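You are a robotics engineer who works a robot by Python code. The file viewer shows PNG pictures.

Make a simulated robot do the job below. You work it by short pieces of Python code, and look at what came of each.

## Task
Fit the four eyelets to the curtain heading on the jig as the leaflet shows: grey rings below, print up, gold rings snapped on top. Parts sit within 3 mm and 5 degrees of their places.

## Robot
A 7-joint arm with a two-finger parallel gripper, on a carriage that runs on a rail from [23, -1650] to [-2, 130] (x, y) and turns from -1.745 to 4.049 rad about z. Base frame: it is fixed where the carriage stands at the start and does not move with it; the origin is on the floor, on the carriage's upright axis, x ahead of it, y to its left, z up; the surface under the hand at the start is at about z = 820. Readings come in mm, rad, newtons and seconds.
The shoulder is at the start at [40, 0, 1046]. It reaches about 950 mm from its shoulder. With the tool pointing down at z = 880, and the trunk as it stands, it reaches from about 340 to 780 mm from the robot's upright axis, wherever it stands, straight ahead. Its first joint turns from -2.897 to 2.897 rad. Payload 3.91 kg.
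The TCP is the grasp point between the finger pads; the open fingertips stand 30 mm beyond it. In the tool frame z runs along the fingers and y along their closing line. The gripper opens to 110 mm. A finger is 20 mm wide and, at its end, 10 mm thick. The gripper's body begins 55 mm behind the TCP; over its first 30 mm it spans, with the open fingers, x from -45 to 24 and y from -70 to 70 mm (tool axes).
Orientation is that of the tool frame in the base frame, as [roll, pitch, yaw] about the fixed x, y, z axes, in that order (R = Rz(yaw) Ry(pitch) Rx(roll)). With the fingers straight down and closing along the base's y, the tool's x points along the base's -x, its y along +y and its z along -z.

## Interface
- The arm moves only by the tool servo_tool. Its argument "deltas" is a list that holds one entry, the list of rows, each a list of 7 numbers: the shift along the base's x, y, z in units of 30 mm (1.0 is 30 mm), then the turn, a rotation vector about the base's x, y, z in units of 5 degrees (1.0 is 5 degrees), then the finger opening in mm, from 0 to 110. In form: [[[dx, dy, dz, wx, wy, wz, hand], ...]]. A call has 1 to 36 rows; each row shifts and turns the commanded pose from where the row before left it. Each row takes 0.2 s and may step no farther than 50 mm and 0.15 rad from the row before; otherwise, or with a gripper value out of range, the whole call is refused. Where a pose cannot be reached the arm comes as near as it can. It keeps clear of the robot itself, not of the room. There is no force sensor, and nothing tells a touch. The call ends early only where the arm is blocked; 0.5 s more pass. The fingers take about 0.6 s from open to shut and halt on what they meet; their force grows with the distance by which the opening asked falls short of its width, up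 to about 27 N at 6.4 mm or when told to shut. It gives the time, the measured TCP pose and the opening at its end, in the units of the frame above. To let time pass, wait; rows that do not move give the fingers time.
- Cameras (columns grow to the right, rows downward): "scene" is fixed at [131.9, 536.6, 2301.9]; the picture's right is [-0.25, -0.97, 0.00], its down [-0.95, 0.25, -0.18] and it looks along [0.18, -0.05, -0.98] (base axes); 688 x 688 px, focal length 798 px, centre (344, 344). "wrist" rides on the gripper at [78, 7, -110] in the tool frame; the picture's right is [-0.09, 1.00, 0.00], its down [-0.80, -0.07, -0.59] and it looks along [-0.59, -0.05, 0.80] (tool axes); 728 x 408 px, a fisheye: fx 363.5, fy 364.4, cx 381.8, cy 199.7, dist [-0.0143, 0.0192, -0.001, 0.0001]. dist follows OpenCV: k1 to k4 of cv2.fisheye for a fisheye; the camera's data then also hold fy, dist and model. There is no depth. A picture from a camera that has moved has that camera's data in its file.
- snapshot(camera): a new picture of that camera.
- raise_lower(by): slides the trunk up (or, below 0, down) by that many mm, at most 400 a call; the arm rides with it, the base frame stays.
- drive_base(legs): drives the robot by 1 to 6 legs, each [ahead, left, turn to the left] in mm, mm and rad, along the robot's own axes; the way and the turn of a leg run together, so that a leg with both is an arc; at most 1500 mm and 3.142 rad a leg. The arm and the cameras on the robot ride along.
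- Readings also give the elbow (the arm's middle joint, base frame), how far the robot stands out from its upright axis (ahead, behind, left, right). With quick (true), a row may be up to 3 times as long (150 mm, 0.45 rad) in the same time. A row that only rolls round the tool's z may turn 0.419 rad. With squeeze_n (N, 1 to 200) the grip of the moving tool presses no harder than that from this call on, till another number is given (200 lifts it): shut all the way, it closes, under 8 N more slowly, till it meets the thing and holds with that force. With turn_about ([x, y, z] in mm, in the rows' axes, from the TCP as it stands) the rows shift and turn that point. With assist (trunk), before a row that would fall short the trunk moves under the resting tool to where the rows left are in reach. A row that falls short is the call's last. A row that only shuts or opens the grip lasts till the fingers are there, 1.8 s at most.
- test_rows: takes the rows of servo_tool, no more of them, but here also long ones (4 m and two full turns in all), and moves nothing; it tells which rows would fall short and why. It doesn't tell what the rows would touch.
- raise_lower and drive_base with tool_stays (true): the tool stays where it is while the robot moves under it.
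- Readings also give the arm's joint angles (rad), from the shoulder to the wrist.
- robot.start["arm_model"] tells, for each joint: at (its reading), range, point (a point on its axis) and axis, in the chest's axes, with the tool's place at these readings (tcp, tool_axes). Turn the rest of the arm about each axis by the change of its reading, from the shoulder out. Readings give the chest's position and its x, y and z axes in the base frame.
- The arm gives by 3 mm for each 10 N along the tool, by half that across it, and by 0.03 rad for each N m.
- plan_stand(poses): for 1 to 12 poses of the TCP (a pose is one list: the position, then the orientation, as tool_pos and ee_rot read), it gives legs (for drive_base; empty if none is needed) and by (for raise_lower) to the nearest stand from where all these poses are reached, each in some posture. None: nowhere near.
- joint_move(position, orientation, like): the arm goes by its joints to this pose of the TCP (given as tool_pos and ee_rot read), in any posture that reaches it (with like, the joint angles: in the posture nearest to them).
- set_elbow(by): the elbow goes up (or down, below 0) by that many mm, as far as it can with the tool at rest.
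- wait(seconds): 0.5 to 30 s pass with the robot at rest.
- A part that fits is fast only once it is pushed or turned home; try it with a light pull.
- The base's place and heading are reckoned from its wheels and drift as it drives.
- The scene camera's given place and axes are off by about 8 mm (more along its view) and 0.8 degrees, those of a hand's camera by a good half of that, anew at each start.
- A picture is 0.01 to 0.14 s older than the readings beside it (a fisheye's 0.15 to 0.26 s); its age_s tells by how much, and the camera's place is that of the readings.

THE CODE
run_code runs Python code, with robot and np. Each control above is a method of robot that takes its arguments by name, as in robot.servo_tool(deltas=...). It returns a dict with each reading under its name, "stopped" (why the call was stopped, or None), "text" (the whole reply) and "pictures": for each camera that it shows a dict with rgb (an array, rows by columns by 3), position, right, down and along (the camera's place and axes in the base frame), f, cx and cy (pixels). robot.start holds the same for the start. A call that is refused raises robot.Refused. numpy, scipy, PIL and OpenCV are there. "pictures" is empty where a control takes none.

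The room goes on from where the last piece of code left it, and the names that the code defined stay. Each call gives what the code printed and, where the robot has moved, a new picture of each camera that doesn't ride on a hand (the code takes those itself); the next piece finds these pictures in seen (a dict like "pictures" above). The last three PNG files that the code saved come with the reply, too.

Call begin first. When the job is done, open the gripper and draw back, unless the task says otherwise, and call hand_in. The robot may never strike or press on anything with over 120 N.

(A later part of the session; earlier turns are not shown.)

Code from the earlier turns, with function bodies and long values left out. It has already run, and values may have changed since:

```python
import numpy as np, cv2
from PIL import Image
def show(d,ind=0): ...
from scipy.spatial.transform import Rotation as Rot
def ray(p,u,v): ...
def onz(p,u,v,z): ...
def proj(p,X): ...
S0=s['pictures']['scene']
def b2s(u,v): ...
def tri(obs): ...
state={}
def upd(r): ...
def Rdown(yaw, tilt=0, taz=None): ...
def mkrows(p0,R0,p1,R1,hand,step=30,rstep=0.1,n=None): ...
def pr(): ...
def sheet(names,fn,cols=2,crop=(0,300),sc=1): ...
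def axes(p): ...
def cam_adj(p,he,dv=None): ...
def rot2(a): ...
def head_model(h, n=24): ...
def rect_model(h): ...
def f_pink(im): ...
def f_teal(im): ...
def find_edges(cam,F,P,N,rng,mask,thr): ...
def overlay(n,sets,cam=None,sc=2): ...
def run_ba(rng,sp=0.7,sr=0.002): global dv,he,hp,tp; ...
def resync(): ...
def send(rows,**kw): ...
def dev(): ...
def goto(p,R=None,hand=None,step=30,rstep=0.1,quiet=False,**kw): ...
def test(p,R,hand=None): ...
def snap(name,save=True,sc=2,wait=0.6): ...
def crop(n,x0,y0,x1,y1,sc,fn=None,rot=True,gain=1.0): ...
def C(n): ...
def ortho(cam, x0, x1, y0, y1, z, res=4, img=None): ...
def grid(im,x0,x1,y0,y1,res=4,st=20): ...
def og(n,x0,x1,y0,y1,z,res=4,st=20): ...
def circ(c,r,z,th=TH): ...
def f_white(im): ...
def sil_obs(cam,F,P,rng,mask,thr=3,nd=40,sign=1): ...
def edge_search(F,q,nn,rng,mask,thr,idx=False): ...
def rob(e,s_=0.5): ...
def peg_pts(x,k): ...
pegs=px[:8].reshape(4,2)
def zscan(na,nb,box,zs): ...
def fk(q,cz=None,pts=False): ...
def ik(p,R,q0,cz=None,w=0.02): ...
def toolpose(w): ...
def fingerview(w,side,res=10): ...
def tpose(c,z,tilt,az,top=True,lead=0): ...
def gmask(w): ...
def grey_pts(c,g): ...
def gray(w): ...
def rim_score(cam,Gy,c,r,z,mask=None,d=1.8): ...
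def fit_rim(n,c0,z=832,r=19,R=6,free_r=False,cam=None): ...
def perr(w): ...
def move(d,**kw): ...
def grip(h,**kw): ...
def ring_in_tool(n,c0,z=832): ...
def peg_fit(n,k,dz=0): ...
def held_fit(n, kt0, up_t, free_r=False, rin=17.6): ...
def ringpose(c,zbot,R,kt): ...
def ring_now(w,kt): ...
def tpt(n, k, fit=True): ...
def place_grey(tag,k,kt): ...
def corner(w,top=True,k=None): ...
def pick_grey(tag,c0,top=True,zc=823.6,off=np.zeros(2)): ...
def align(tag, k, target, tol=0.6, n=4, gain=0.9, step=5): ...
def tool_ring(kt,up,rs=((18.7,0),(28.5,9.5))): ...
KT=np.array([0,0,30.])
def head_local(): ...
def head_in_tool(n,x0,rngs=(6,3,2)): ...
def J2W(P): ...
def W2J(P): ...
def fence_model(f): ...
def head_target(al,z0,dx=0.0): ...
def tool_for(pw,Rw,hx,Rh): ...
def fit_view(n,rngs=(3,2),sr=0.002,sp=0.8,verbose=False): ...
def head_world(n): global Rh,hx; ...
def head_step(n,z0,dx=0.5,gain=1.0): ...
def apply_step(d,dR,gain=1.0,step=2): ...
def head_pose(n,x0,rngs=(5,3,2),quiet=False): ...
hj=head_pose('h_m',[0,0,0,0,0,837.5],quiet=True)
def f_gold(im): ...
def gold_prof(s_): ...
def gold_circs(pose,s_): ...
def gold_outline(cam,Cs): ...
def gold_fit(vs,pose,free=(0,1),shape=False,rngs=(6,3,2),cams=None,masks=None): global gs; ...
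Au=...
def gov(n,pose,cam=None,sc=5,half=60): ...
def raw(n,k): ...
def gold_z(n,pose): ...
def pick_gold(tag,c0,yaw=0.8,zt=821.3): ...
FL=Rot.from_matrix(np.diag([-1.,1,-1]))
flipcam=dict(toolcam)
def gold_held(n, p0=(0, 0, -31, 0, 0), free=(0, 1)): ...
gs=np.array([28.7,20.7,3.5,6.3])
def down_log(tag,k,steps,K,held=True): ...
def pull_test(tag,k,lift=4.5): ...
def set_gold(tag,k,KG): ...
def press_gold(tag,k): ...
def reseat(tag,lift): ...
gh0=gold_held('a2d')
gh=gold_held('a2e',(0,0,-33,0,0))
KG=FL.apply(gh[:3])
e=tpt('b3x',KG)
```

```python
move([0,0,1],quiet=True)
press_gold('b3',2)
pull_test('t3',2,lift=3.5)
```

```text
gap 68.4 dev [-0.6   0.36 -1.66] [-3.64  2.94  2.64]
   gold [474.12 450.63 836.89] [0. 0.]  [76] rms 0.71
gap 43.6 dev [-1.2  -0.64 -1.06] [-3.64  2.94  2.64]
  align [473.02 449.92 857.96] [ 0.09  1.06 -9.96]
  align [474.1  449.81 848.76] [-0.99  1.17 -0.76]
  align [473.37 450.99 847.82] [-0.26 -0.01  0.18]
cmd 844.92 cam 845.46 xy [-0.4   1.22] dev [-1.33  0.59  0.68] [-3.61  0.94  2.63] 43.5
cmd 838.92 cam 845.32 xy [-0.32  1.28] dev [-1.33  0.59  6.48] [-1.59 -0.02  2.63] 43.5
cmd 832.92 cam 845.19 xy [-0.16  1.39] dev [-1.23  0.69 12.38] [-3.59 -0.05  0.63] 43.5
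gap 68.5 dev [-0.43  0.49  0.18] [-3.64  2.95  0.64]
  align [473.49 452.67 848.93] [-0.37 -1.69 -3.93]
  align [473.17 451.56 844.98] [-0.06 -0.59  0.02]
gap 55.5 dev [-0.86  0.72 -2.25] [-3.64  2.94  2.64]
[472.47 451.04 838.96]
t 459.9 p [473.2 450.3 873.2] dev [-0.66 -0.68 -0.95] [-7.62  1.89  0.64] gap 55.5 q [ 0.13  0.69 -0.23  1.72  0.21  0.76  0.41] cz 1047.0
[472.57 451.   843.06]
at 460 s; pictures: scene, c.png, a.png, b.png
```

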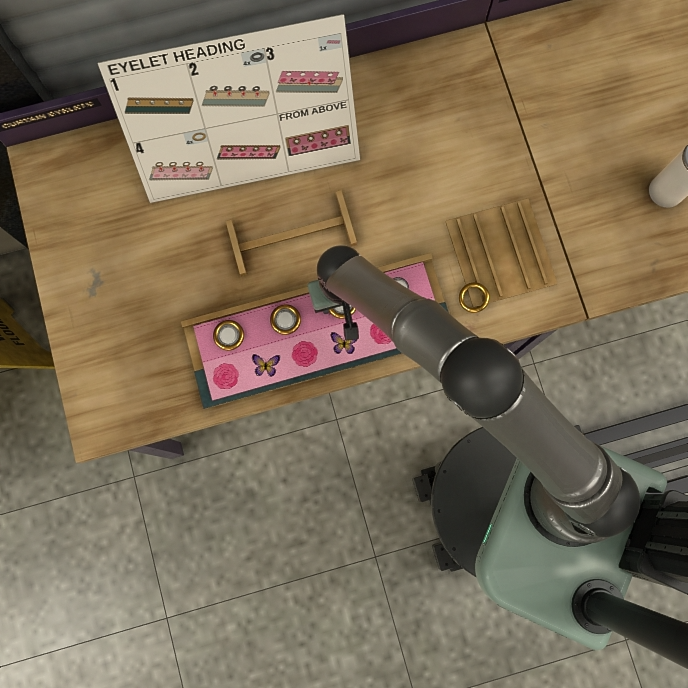

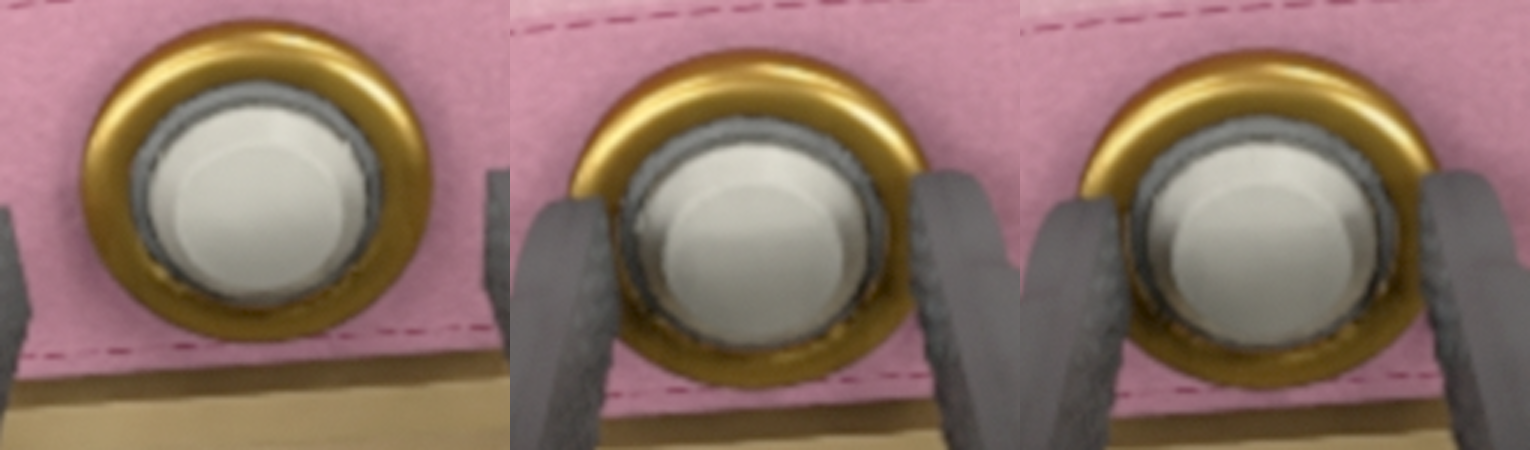

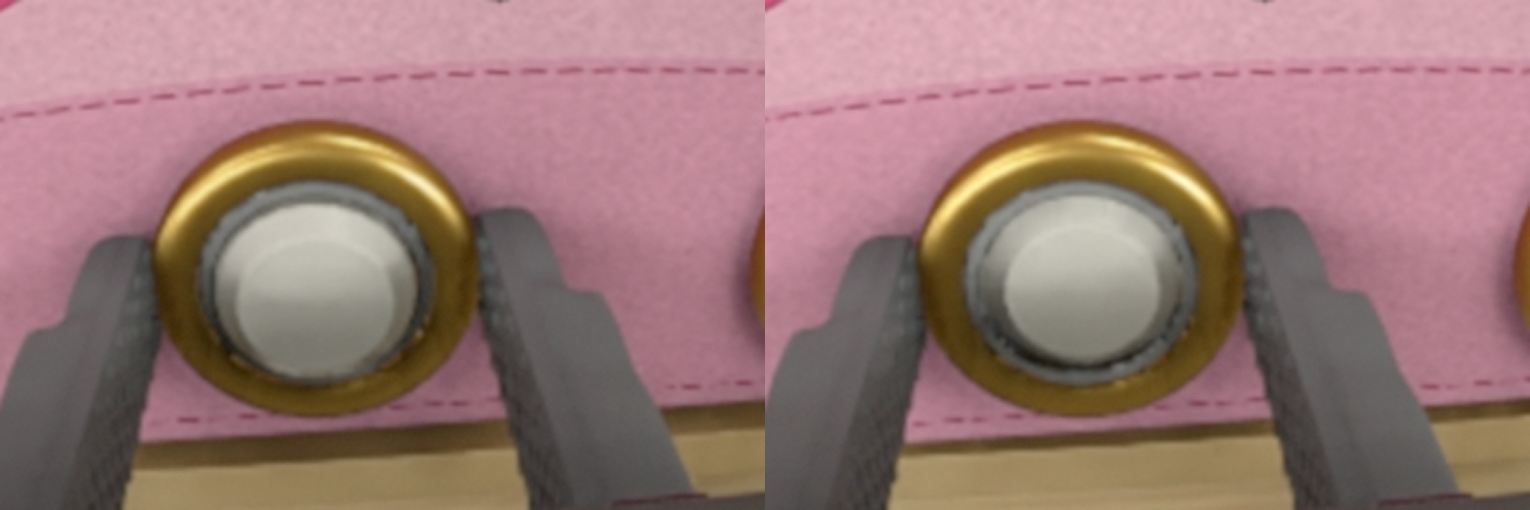

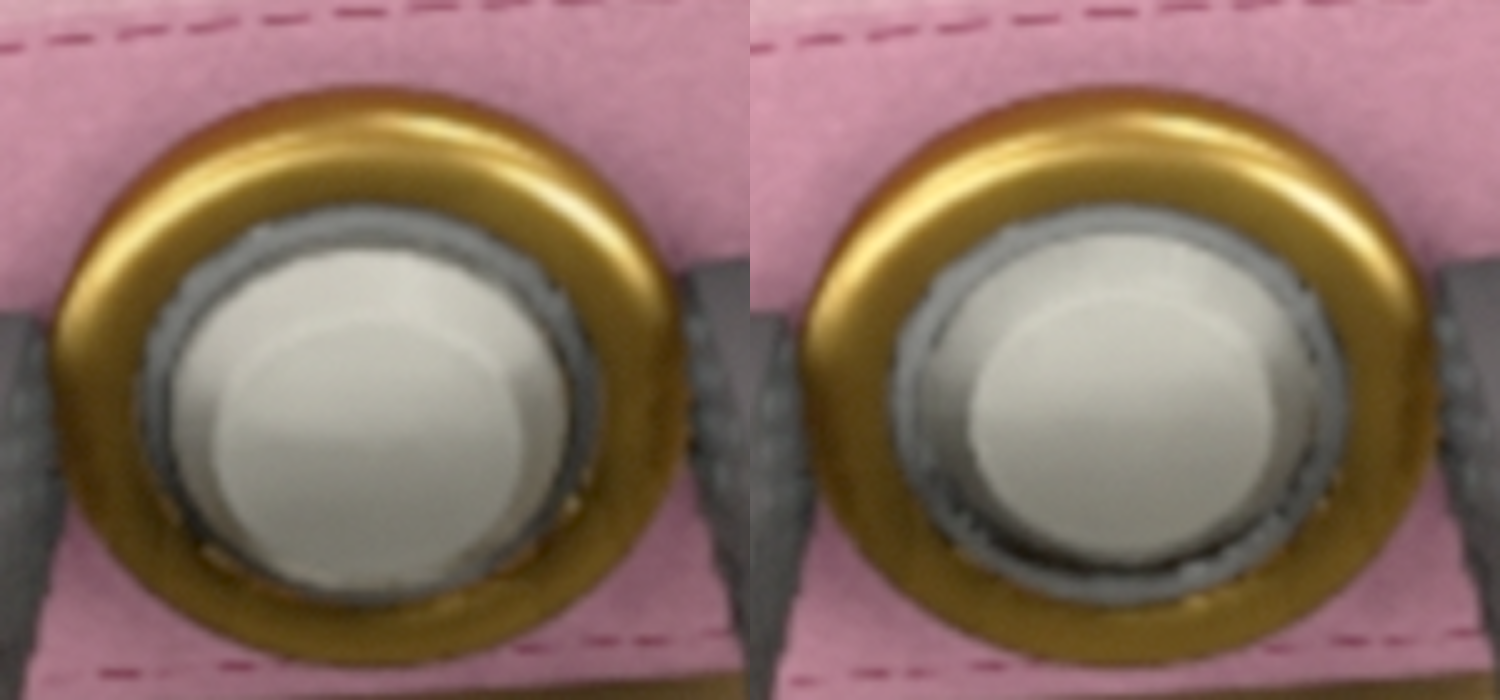

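```python
reseat('t3',3.5)
g3=Au[3].copy(); Rg=Rot.from_rotvec([np.radians(-16.5),np.radians(-1),0]); R=Rg*Rdown(90)
goto([430,230,940],R,hand=76)
goto(g3[:3]-R.apply([0,0,31+25]),R,step=12); snap('a3a',False)
g3=gold_fit(['a3a'],g3,(0,1,2,3,4)); g3b=gold_fit(['a3a','o3','o5','o4'],g3,(0,1,2,3,4),rngs=(4,2))
Image.fromarray(overlay('a3a',[gold_circs(g3b,gs)[0][::3]])).save('a.png')
```

```text
[472.67 450.62 838.92]
gap 67.6 dev [ 0.64 -0.88  0.95] [-2.65  3.96  0.64]
   view 79 8 [40, 38, 37, 25] [-0.72 -1.61 -0.03] [-0.86  0.79 -0.09] rms 0.49
t3e heading on jig: rot deg [-0.37 -0.33  0.02] pos [  1.69  -0.67 836.63] 68 rms 0.52
t 469.8 p [431.4 231.1 939.6] dev [ 1.4  1.1 -0.4] [-4.04 -2.52  0.15] gap 75.9 q [ 0.46  0.35 -0.12  2.1  -0.34  0.79 -1.01] cz 1047.0
t 471.2 p [422.  221.7 883.4] dev [-0.48  1.89  0.45] [-4.05 -2.51 -1.85] gap 75.9 q [ 0.46  0.46 -0.14  2.16 -0.38  0.63 -0.95] cz 1047.0
   gold [423.63 203.63 827.26] [-15.32  -0.33]  [80] rms 0.73
   gold [423.59 203.61 828.23] [-14.86  -1.33]  [79, 88, 71, 27] rms 0.90
at 472 s; pictures: scene, a.png
```

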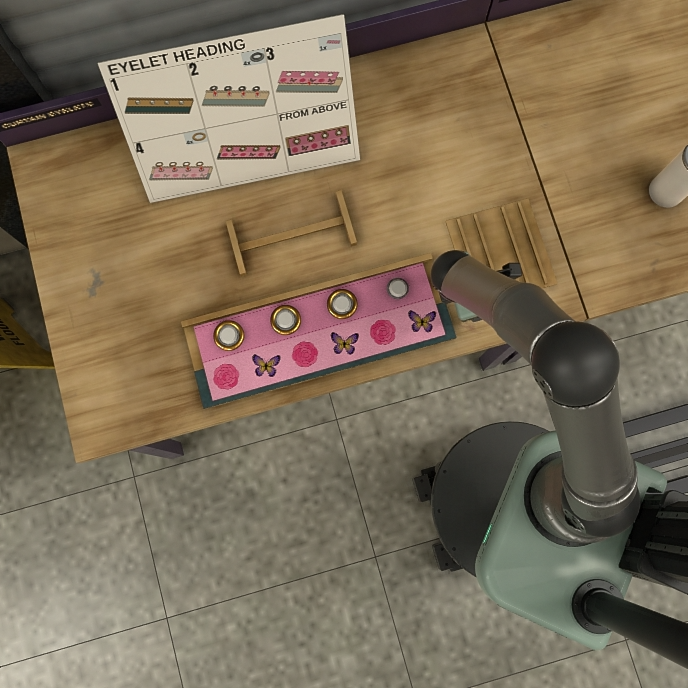

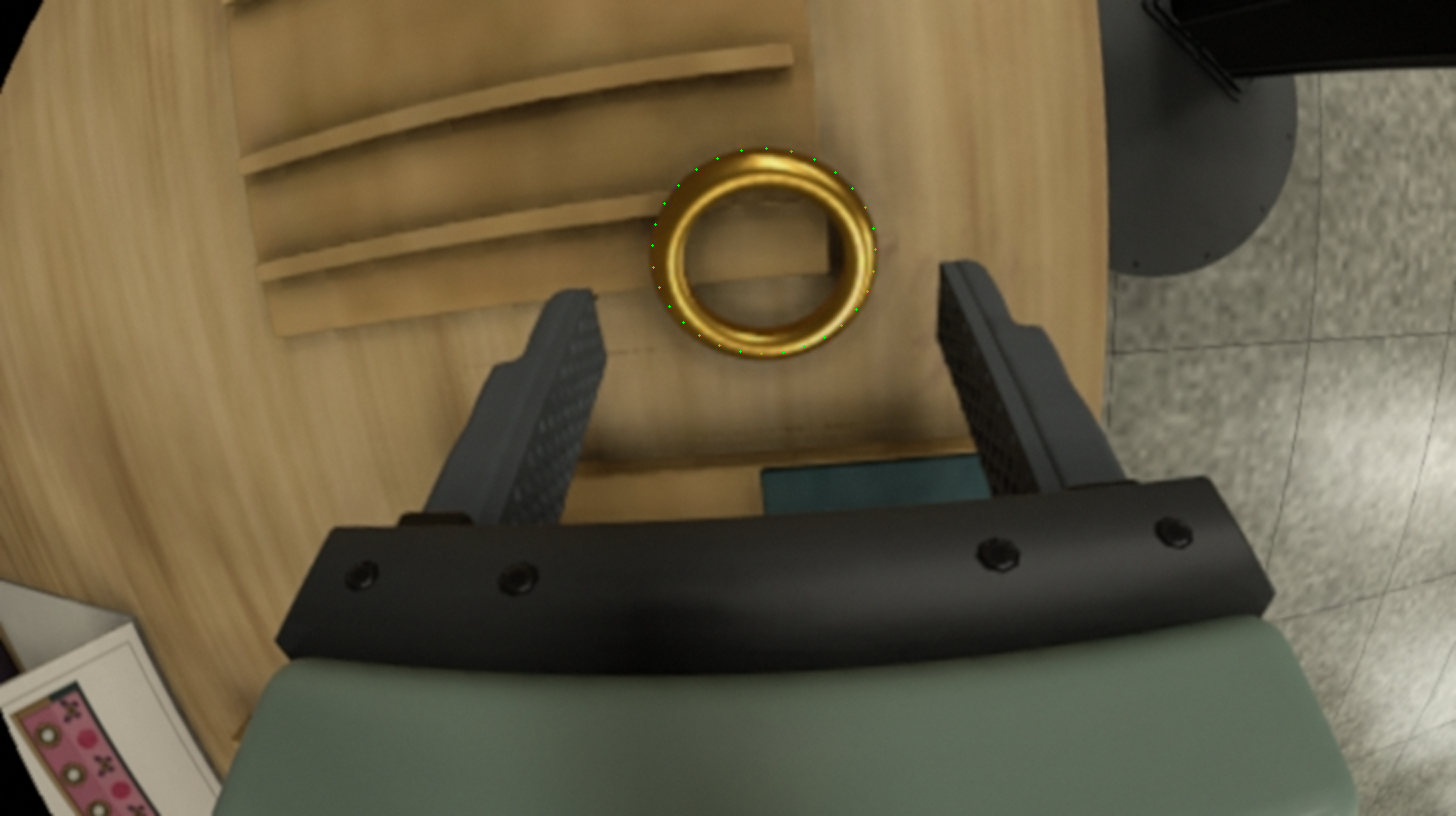

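```python
g3=np.array([423.6,203.6,827.9,np.radians(-15.5),np.radians(-0.7)]); Rg=Rot.from_rotvec([*g3[3:],0]); R=Rg*Rdown(90)
goto(g3[:3]-R.apply([0,0,31+7]),R,step=6)
snap('a3b',False); h=gold_held('a3b',(0,0,-38,0,0),(0,1,2)); 
d=R.apply(FL.apply(h[:3]-[0,0,-31.3])); print(d); move(d,step=2.5)
snap('a3c',False); h=gold_held('a3c',(0,0,-31,0,0),(0,1,2))
assert abs(h[1])<2.5 and abs(h[0])<3 and -34<h[2]<-29
grip(0,squeeze_n=20); snap('a3d',False); gh0=gold_held('a3d',(0,0,-31,0,0),(0,1,2,3,4))
assert 53<state['gap']<58
move(R.apply([0,0,-12]),step=4,quiet=True); move([0,0,55],step=15); goto([450,260,925],Rdown(45),quiet=True); goto([460,230,925],Rdown(0.8)); snap('a3e',False); gh=gold_held('a3e',gh0,(0,1,2,3,4))
Image.fromarray(np.hstack([gov('a3d',gh0,flipcam,5,75),gov('a3e',gh,flipcam,5,75)])).save('a.png')
```

```text
t 472.9 p [422.5 213.9 862.9] dev [-0.64  0.15 -1.62] [ 0.49 -4.89 -5.15] gap 75.9 q [ 0.49  0.5  -0.14  2.17 -0.38  0.57 -0.97] cz 1047.0
   gold [ -0.27  -0.04 -37.34] [0. 0.]  [85] rms 0.81
[ 0.11 -1.87 -5.75]
t 474.4 p [423.8 212.6 856.5] dev [ 0.54  0.72 -2.27] [ 1.5  -3.93 -4.41] gap 75.9 q [ 0.49  0.51 -0.14  2.17 -0.38  0.56 -0.96] cz 1047.0
   gold [ -0.56   0.08 -31.52] [0. 0.]  [77] rms 0.77
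gap 55.8 dev [ 0.54  0.72 -2.17] [-0.51 -6.81 -2.61]
   gold [  0.22   0.06 -32.  ] [-1.37  0.99]  [78] rms 0.72
t 479.9 p [420.6 215.1 926.4] dev [-2.51  0.01  1.07] [-2.5  -3.91 -3.41] gap 55.8 q [ 0.5   0.35 -0.12  2.15 -0.34  0.72 -1.03] cz 1047.0
t 484.1 p [460.  228.9 926.2] dev [-0.  -1.1  1.2] [-4.61  0.94 -1.37] gap 55.8 q [ 0.45  0.41 -0.31  2.05  0.19  0.71 -0.01] cz 1047.0
   gold [ -0.67  -0.15 -30.76] [-1.7   0.33]  [84] rms 0.87
at 485 s; pictures: scene, a.png
```

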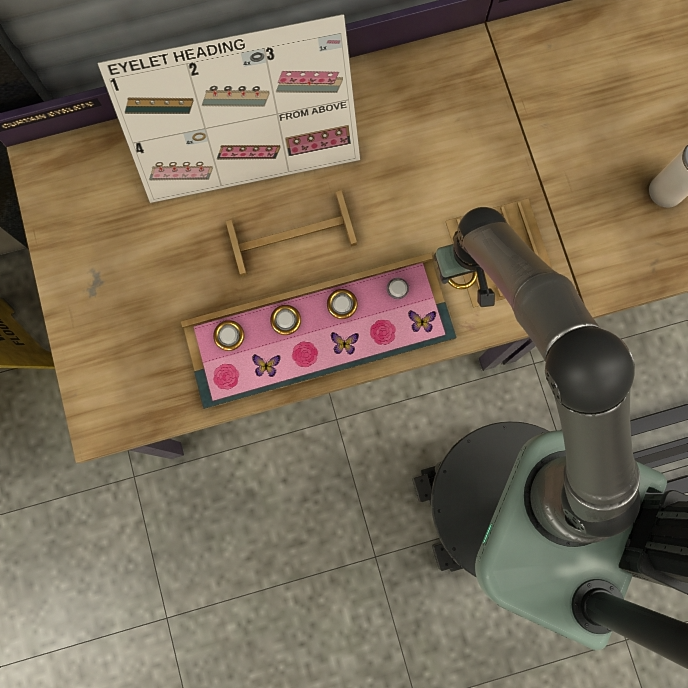

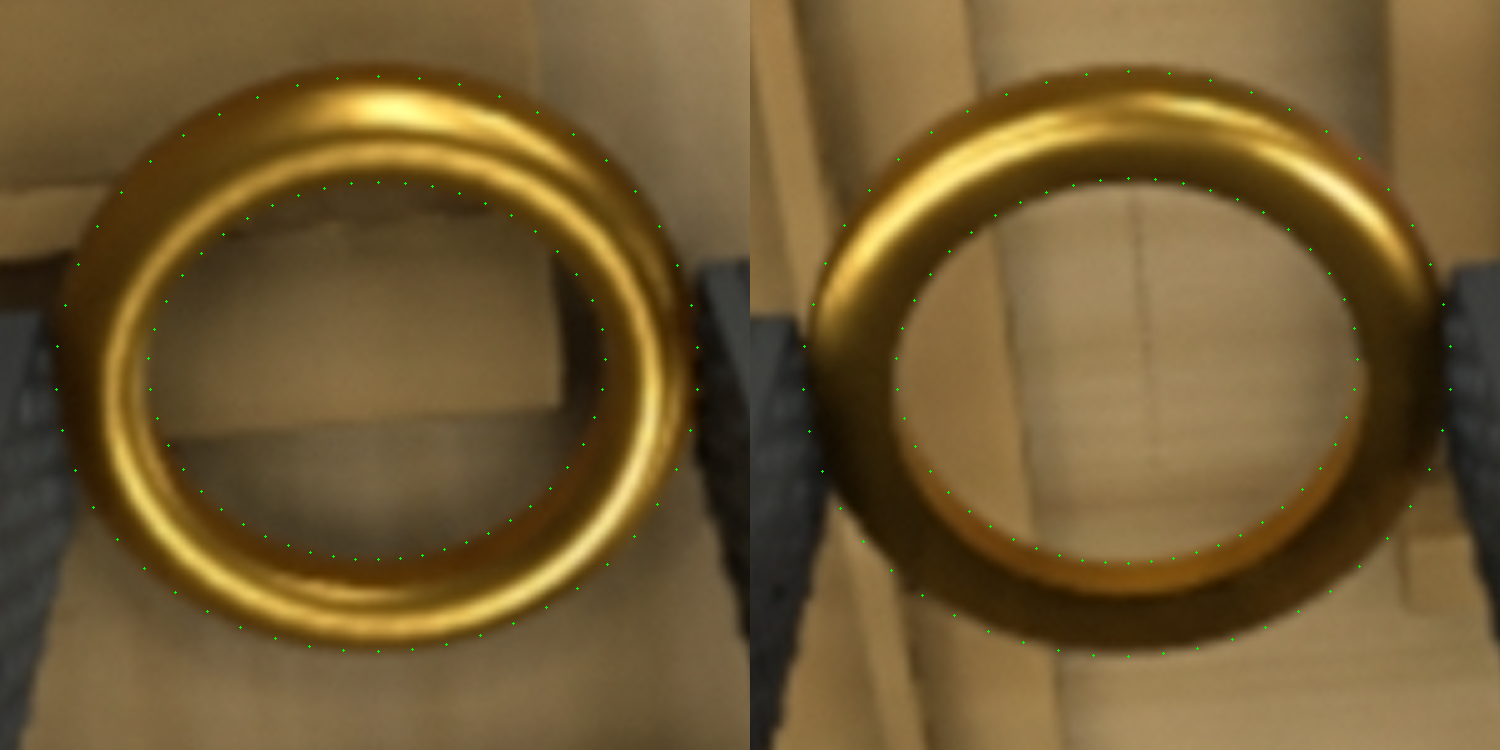

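```python
gh=gold_held('a3e',(0,0,-31.2,0,0)); KG=FL.apply(gh[:3]); KG[1]=0; KG[0]+=0.4; print(KG)
e=set_gold('b4',3,KG)
```

```text
gold [ -0.52  -0.04 -31.2 ] [0. 0.]  [86] rms 0.92
[ 0.92  0.   31.2 ]
  align [471.11 339.92 857.84] [  3.45   1.02 -10.84]
  align [475.23 342.18 845.95] [-0.67 -1.24  1.05]
  align [475.05 341.18 846.95] [-0.49 -0.24  0.05]
  align [474.18 341.52 847.77] [ 0.39 -0.58 -0.77]
  align [474.75 340.17 846.91] [-0.19  0.78  0.09]
  align [473.85 340.44 846.89] [0.72 0.5  0.11]
[473.93 340.37 842.51] [-0.64 -0.57]
   gold [ -0.76  -0.02 -31.37] [0.   0.85]  [87] rms 0.90
at 495 s; pictures: scene, a.png
```

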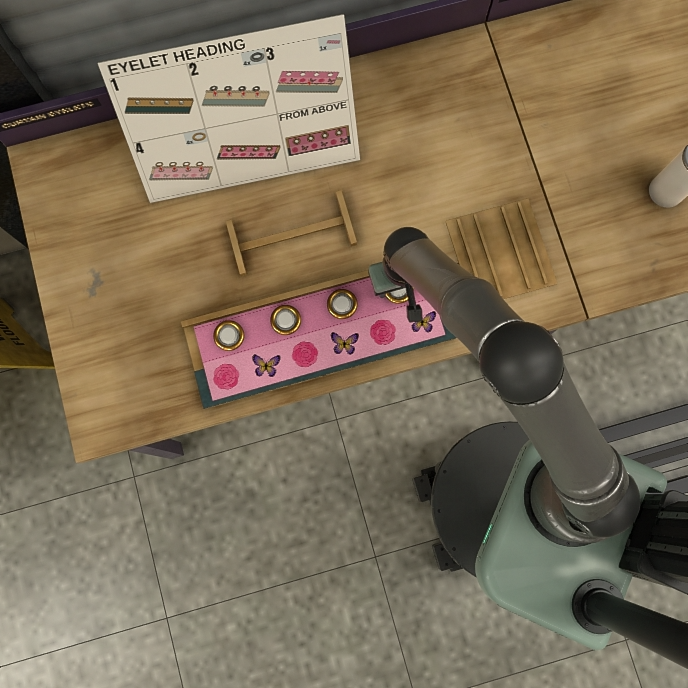

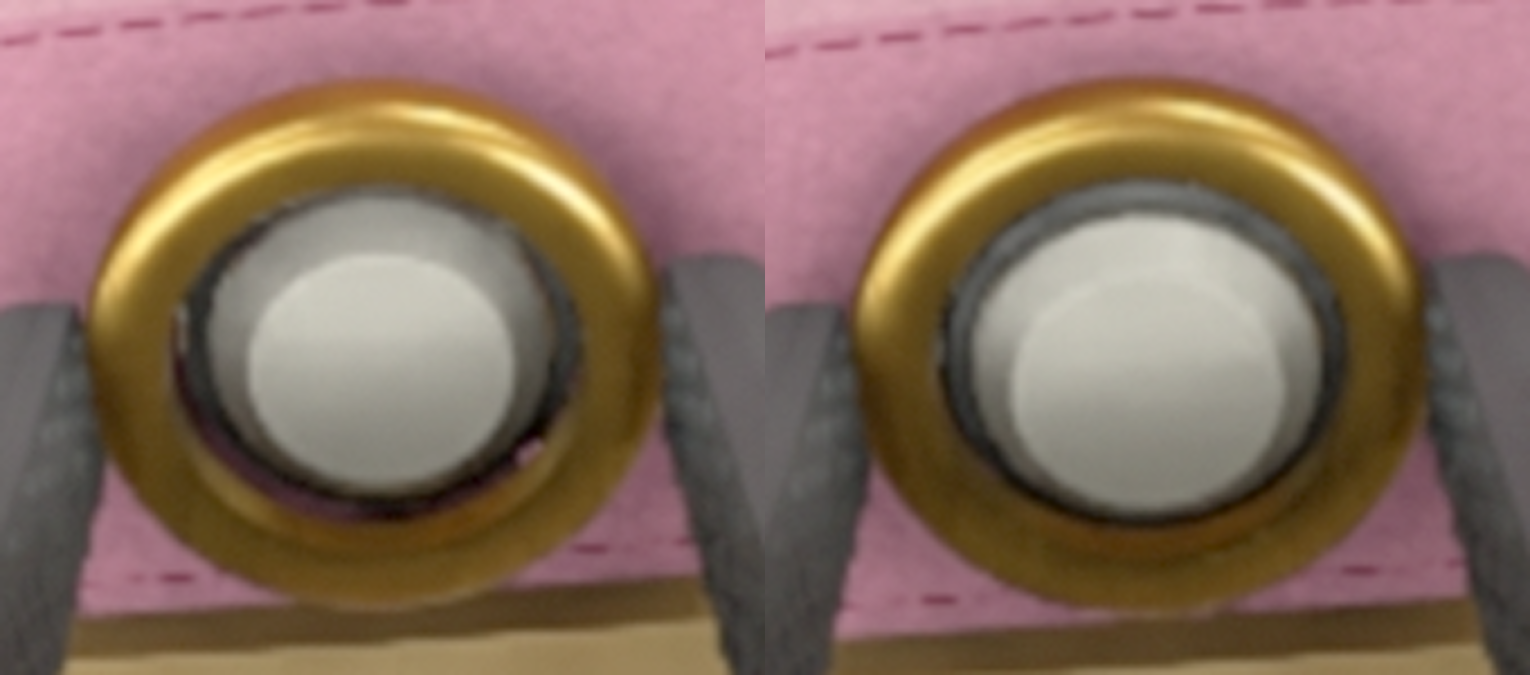

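```python
move([0.8,0.6,0.3],quiet=True); snap('b4x',False); e=tpt('b4x',KG); print(e,e[:2]-pegs[3])
down_log('b4d',3,[2,2,1],KG)
Image.fromarray(np.hstack([crop(n,300,75,470,225,3,gain=1.5) for n in('b4x','b4d0','b4d2')])).save('a.png')
```

```text
[475.28 342.05 843.57] [0.71 1.11]
cmd 840.09 cam 841.1 xy [0.76 1.47] dev [-0.7   2.2   1.11] [-5.62  1.92 -0.36] 55.5
   gold [ -0.55  -0.06 -31.5 ] [0. 0.]  [84] rms 0.82
cmd 838.09 cam 839.21 xy [0.69 1.29] dev [-0.5   1.6   0.91] [-2.61  0.96 -0.37] 55.5
   gold [ -0.41  -0.21 -31.57] [0. 0.]  [81] rms 0.75
cmd 837.09 cam 838.95 xy [0.94 1.17] dev [-0.1   1.5   1.61] [-2.62  1.96 -0.37] 55.5
   gold [ -0.33  -0.18 -31.74] [0. 0.]  [80] rms 0.72
at 499 s; pictures: scene, a.png
```

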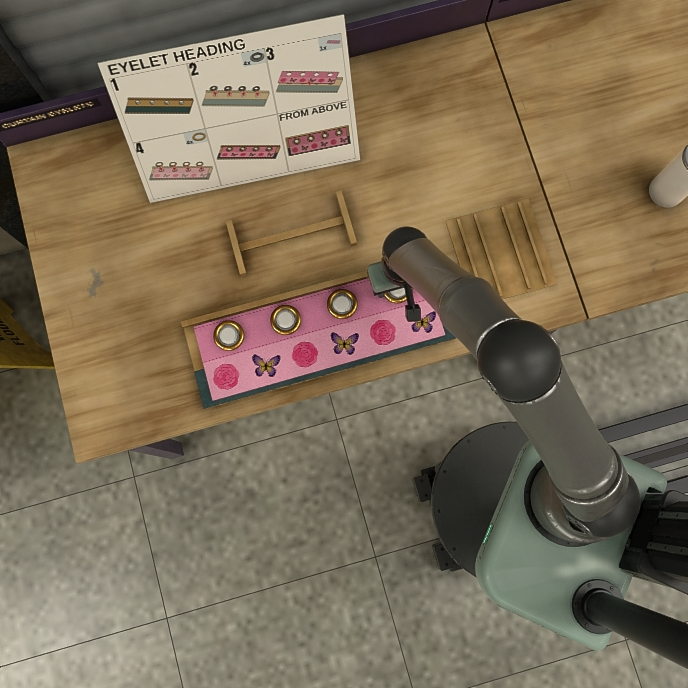

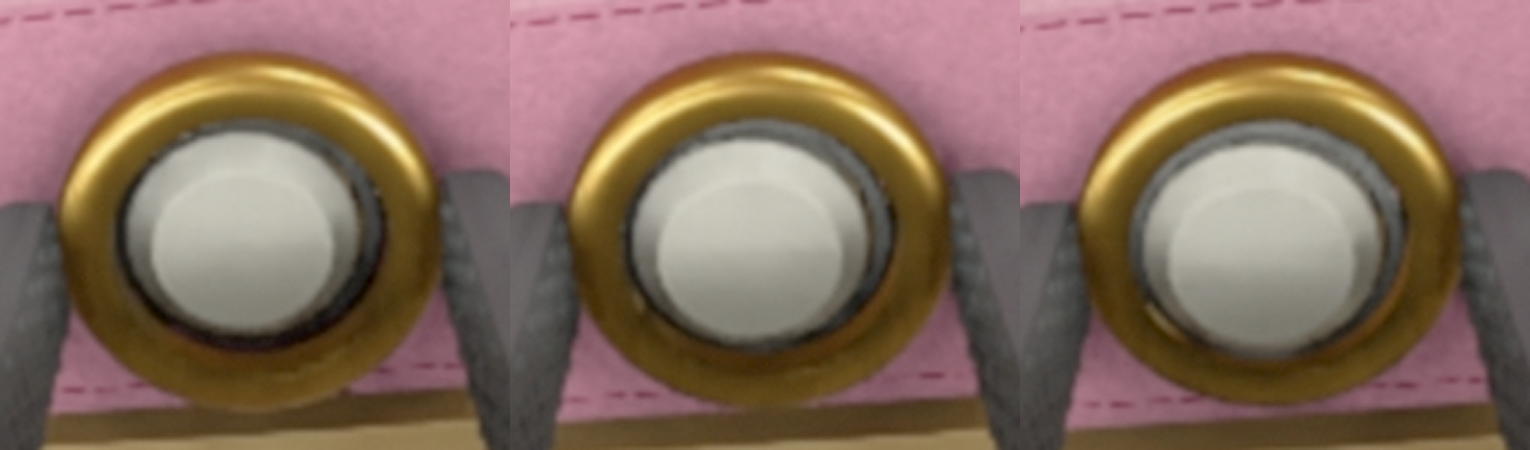

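```python
move([-0.3,-0.7,0.5],quiet=True)
press_gold('b4',3)
pull_test('t4',3,lift=3.5)
```

```text
gap 67.5 dev [0.9  2.   1.21] [-0.62  1.99 -0.37]
   gold [476.41 341.75 836.86] [0. 0.]  [75] rms 0.59
gap 43.2 dev [1.1  0.3  1.11] [-0.62  1.99 -0.37]
  align [476.77 340.84 855.56] [-2.21  0.1  -7.56]
  align [473.99 340.45 848.25] [ 0.58  0.49 -0.25]
  align [475.03 340.23 848.35] [-0.46  0.71 -0.35]
  align [474.24 341.42 847.42] [ 0.32 -0.48  0.58]
cmd 844.21 cam 845.55 xy [-0.74  0.06] dev [-1.53 -0.57  0.89] [-0.62  1.99 -0.37] 43.2
cmd 838.21 cam 845.41 xy [-0.63  0.1 ] dev [-1.33 -0.57  6.79] [-0.65  3.99 -0.37] 43.2
cmd 832.21 cam 845.27 xy [-0.59  0.14] dev [-1.43 -0.47 12.59] [-0.61  0.99 -1.37] 43.2
gap 68.3 dev [-1.13  1.73  0.29] [-0.66  4.99  0.63]
  align [474.16 342.41 849.39] [ 0.4  -1.47 -4.39]
  align [474.23 340.76 845.31] [ 0.34  0.19 -0.31]
gap 55.7 dev [ 0.45  1.55 -0.12] [-0.64  2.99  0.63]
[475.93 340.74 839.43]
t 522.4 p [475.3 341.8 872.3] dev [-0.95  1.15 -0.42] [-0.46  3.99 -3.37] gap 55.7 q [ 0.28  0.6  -0.27  1.91  0.25  0.67  0.17] cz 1045.5
[475.49 340.54 843.01]
at 523 s; pictures: scene, c.png, a.png, b.png
```

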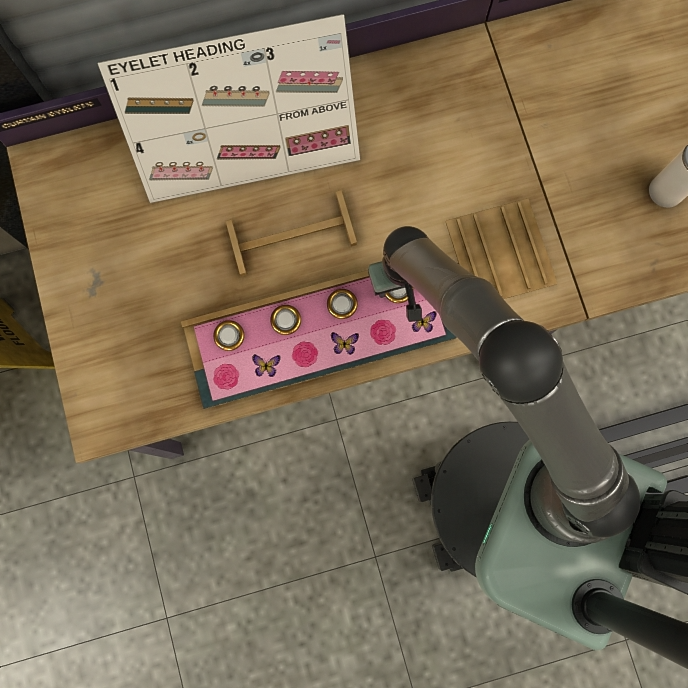

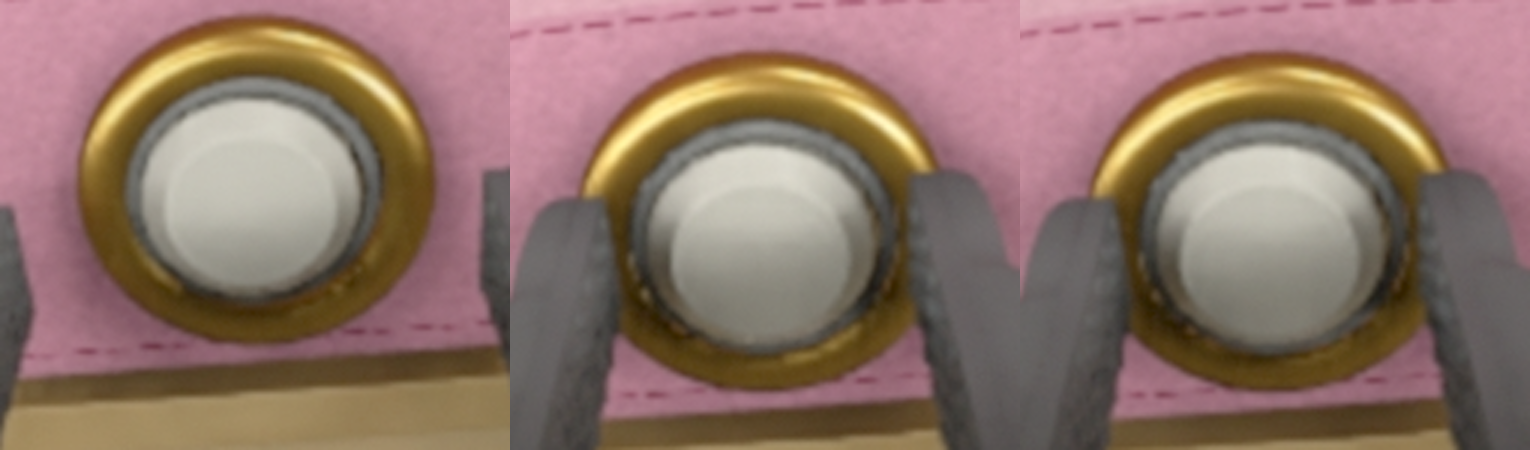

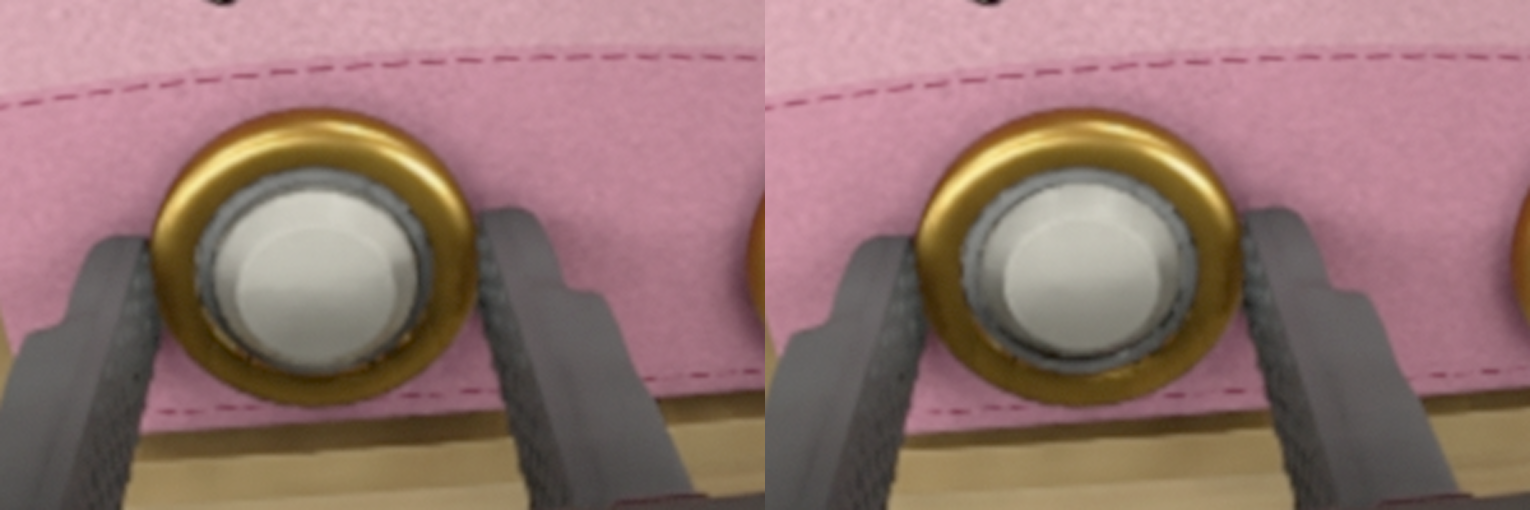

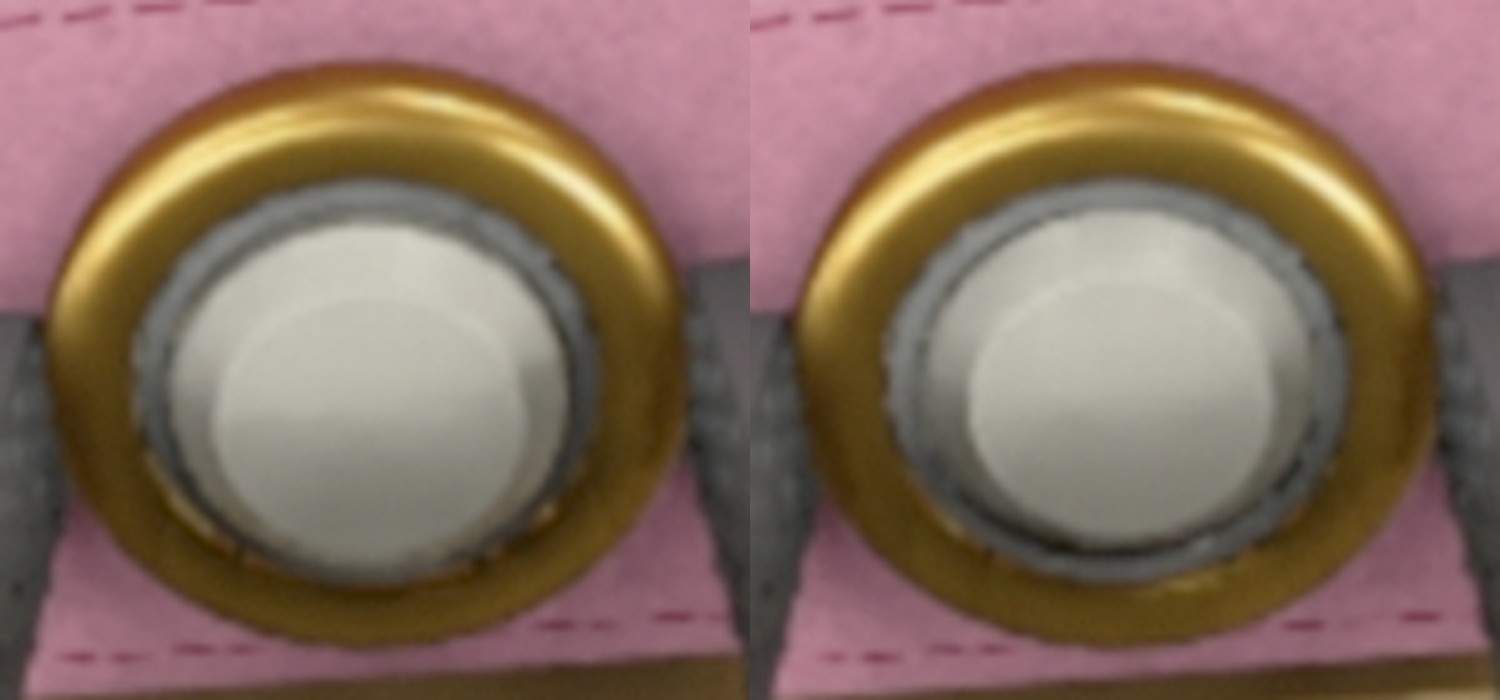

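```python
reseat('t4',3.5)
for k in(3,2,1,0):
    goto([*pegs[k],900],Rdown(0.8),hand=43,quiet=True); goto([*pegs[k],886],step=7,quiet=True)
    e=align('z%df'%k,KT,[*pegs[k],848.5],tol=0.9,n=4,step=4,gain=0.75)
    down_log('z%dg'%k,k,[e[2]-845.2,8],KT,held=False)
    move([0,0,10],step=3,quiet=True); move([0,0,22],step=8,quiet=True)
goto([440,506,975],Rdown(0,-10),hand=110,quiet=True); snap('fin1')
goto([480,506,905],Rdown(0,35),quiet=True); snap('fin2')
for n in('fin1','fin2'):
    head_pose(n,hj)
for k in range(4):
    g=gold_fit(['fin1'],[*pegs[k],837.5,0,0],(0,1),rngs=(3,2)); print(k,g[:2]-pegs[k])
```

```text
[475.85 340.42 839.44]
gap 67.4 dev [ 0.55  0.45 -0.82] [-0.64  2.99  0.63]
   view 73 4 [40, 37, 35] [-0.72 -0.73 -1.13] [-1.73  0.6   0.31] rms 0.52
t4e heading on jig: rot deg [ 2.17 -5.52  1.1 ] pos [ -0.56  -2.55 837.43] 47 rms 0.42
  align [473.52 339.47 856.28] [ 1.05  1.47 -7.78]
  align [474.85 341.79 847.91] [-0.28 -0.85  0.59]
cmd 845.51 cam 845.69 xy [0.41 1.55] dev [ 1.05  1.25 -0.11] [-1.63  2.98 -0.37] 42.5
cmd 837.51 cam 845.39 xy [0.42 1.52] dev [0.85 1.15 7.59] [-1.55 -3.02  0.63] 42.5
  align [472.56 452.01 856.38] [ 0.55 -1.03 -7.88]
  align [473.3  450.92 848.99] [-0.19  0.06 -0.49]
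cmd 844.33 cam 845.49 xy [-0.5  0.1] dev [-0.63  1.09  0.67] [-2.59 -0.04  0.63] 42.5
cmd 836.33 cam 845.33 xy [-0.49  0.03] dev [-0.73  0.99  8.47] [ 2.61 -0.96  0.63] 42.5
  align [469.61 560.3  856.46] [ 2.09  0.8  -7.96]
  align [471.82 560.79 848.58] [-0.12  0.31 -0.08]
cmd 844.66 cam 845.53 xy [0.46 0.52] dev [-1.57  0.1   0.54] [0.56 2.01 0.63] 42.5
cmd 836.66 cam 845.35 xy [0.45 0.42] dev [-1.57  0.    8.34] [-2.62  1.97 -1.37] 42.5
  align [469.74 670.8  855.67] [ 0.39  0.4  -7.17]
  align [469.62 670.78 849.02] [ 0.51  0.42 -0.52]
cmd 845.01 cam 845.43 xy [-0.06  0.5 ] dev [-0.13 -0.01  1.29] [-2.68  5.96 -0.36] 42.5
cmd 837.01 cam 845.41 xy [0.16 1.12] dev [-0.13  0.89  8.69] [ 0.63 -2.99 -2.37] 42.5
   view 61 42 [30, 33, 34, 22] [ 0.07 -1.54  1.37] [-0.76 -0.46  1.04] rms 0.49
fin1 heading on jig: rot deg [ 0.06 -0.24  0.11] pos [  0.13  -0.63 838.7 ] 93 rms 0.30
   view 64 0 [34, 40, 38, 30] [ 1.58 -3.63 -0.06] [-0.56  1.06  0.38] rms 0.44
fin2 heading on jig: rot deg [-0.31 -1.06 -0.34] pos [ -0.09   1.74 837.9 ] 56 rms 0.61
   gold [470.43 672.83 837.5 ] [0. 0.]  [55] rms 0.73
0 [0.29 1.63]
   gold [472.22 561.3  837.5 ] [0. 0.]  [89] rms 0.84
1 [0.52 0.2 ]
   gold [473.66 449.96 837.5 ] [0. 0.]  [85] rms 0.81
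2 [ 0.55 -1.02]
   gold [475.28 339.25 837.5 ] [0. 0.]  [41] rms 0.66
3 [ 0.72 -1.69]
at 572 s; pictures: scene, fin1.png, fin2.png
```

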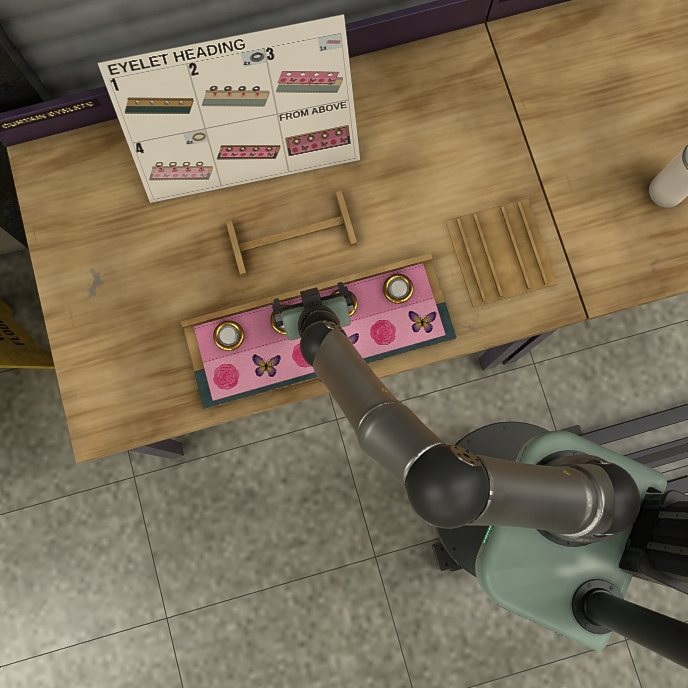

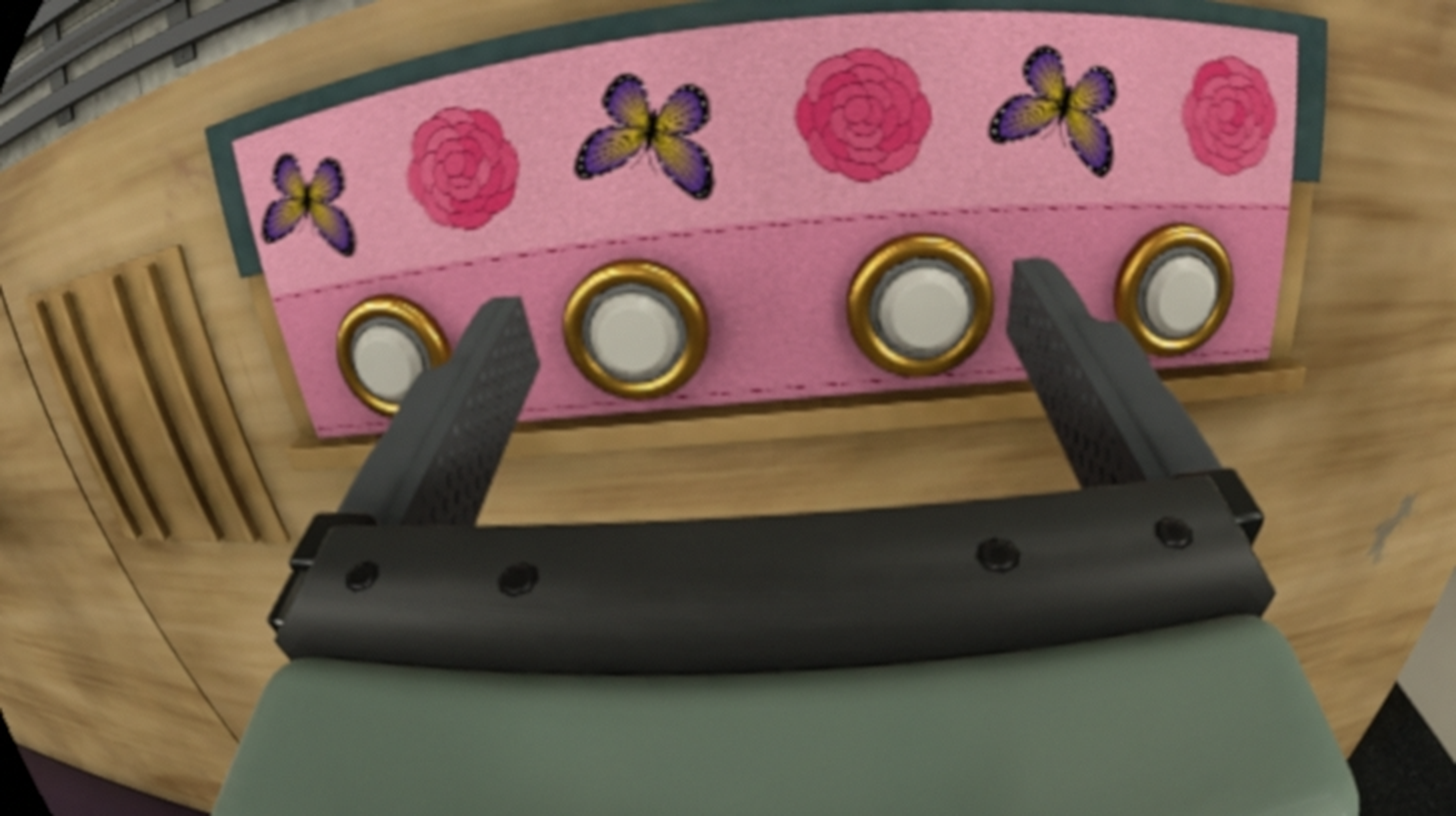

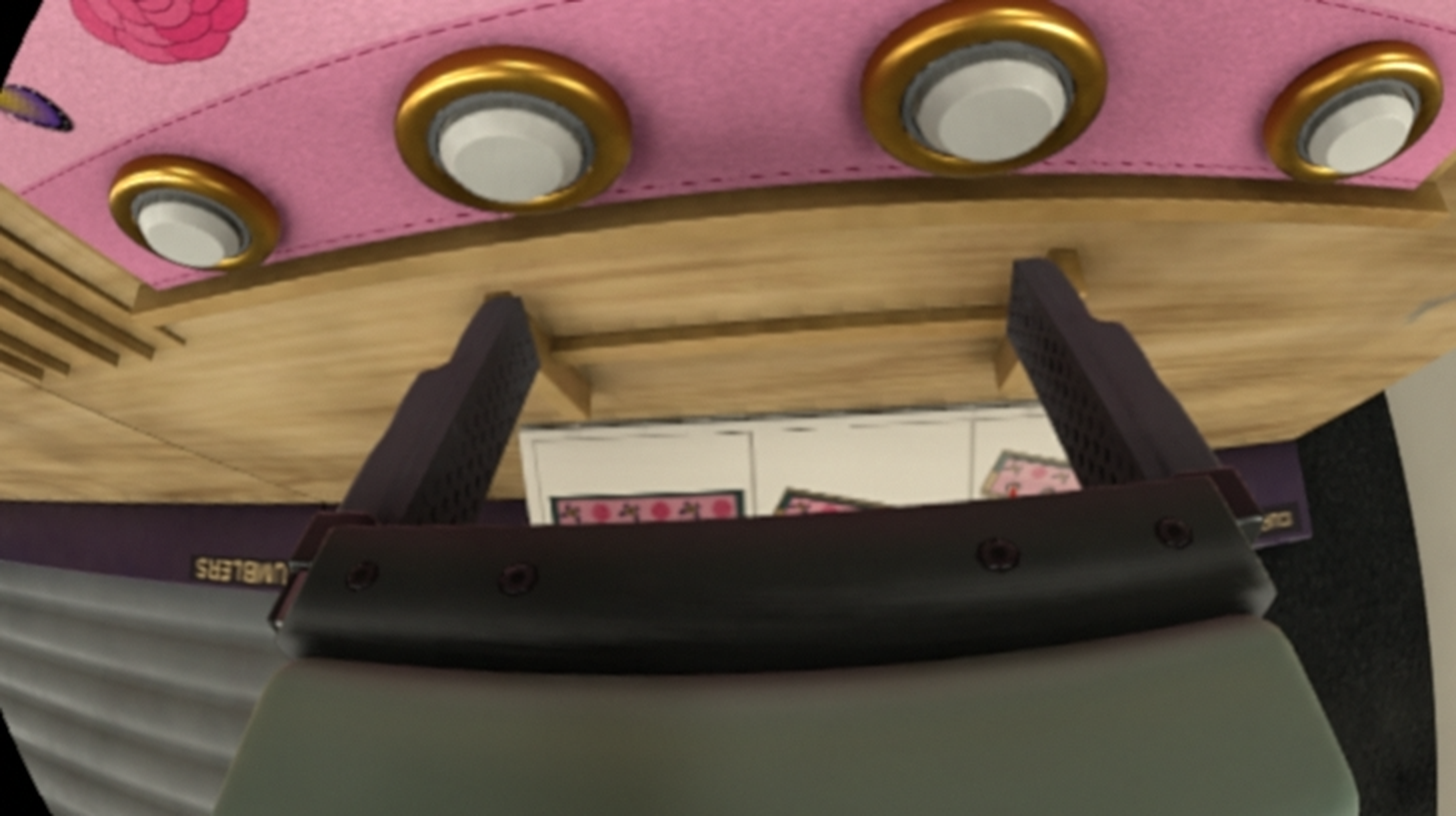

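```python
goto([460,480,1020],Rdown(0,5),quiet=True); goto([420,60,1150],Rdown(0)); upd(robot.wait(seconds=2))
s1=robot.snapshot(camera='scene')['pictures']['scene']['rgb']
Image.fromarray(s1[10:470,60:520]).resize((1380,1380),Image.LANCZOS).save('a.png')
Image.fromarray(np.clip(np.abs(s1.astype(int)-S0['rgb'])*3,0,255).astype(np.uint8)).save('b.png')
print(state['r']['text'])
```

```text
t 576.7 p [ 419.8   60.5 1153. ] dev [-0.2  0.5  3. ] [-1.59 -5.    1.59] gap 109.6 q [ 0.46  0.04 -0.68  1.83  0.03  1.27 -0.27] cz 1046.5
t: 578.7
tool_pos: [420.0, 60.0, 1153.2]
ee_rot: [-3.141, -0.003, -3.14]
finger_gap: 109.6
joint angles: [0.464, 0.052, -0.686, 1.82, 0.033, 1.285, -0.278]
elbow: [76.5, 155.9, 1424.5]
trunk travel left (down, up): [-491.0, 99.0]
robot x, y, heading: [-0.6, 125.9, 0.889]
stands out: [277.0, 1593.0, 273.0, 1373.0]
chest position: [-0.8, 127.0, 1046.5]
chest axes: [[0.6351, 0.7724, 0.0], [-0.7724, 0.6351, 0.0], [0.0, 0.0, 1.0]]
at 579 s; pictures: scene, a.png, b.png
```

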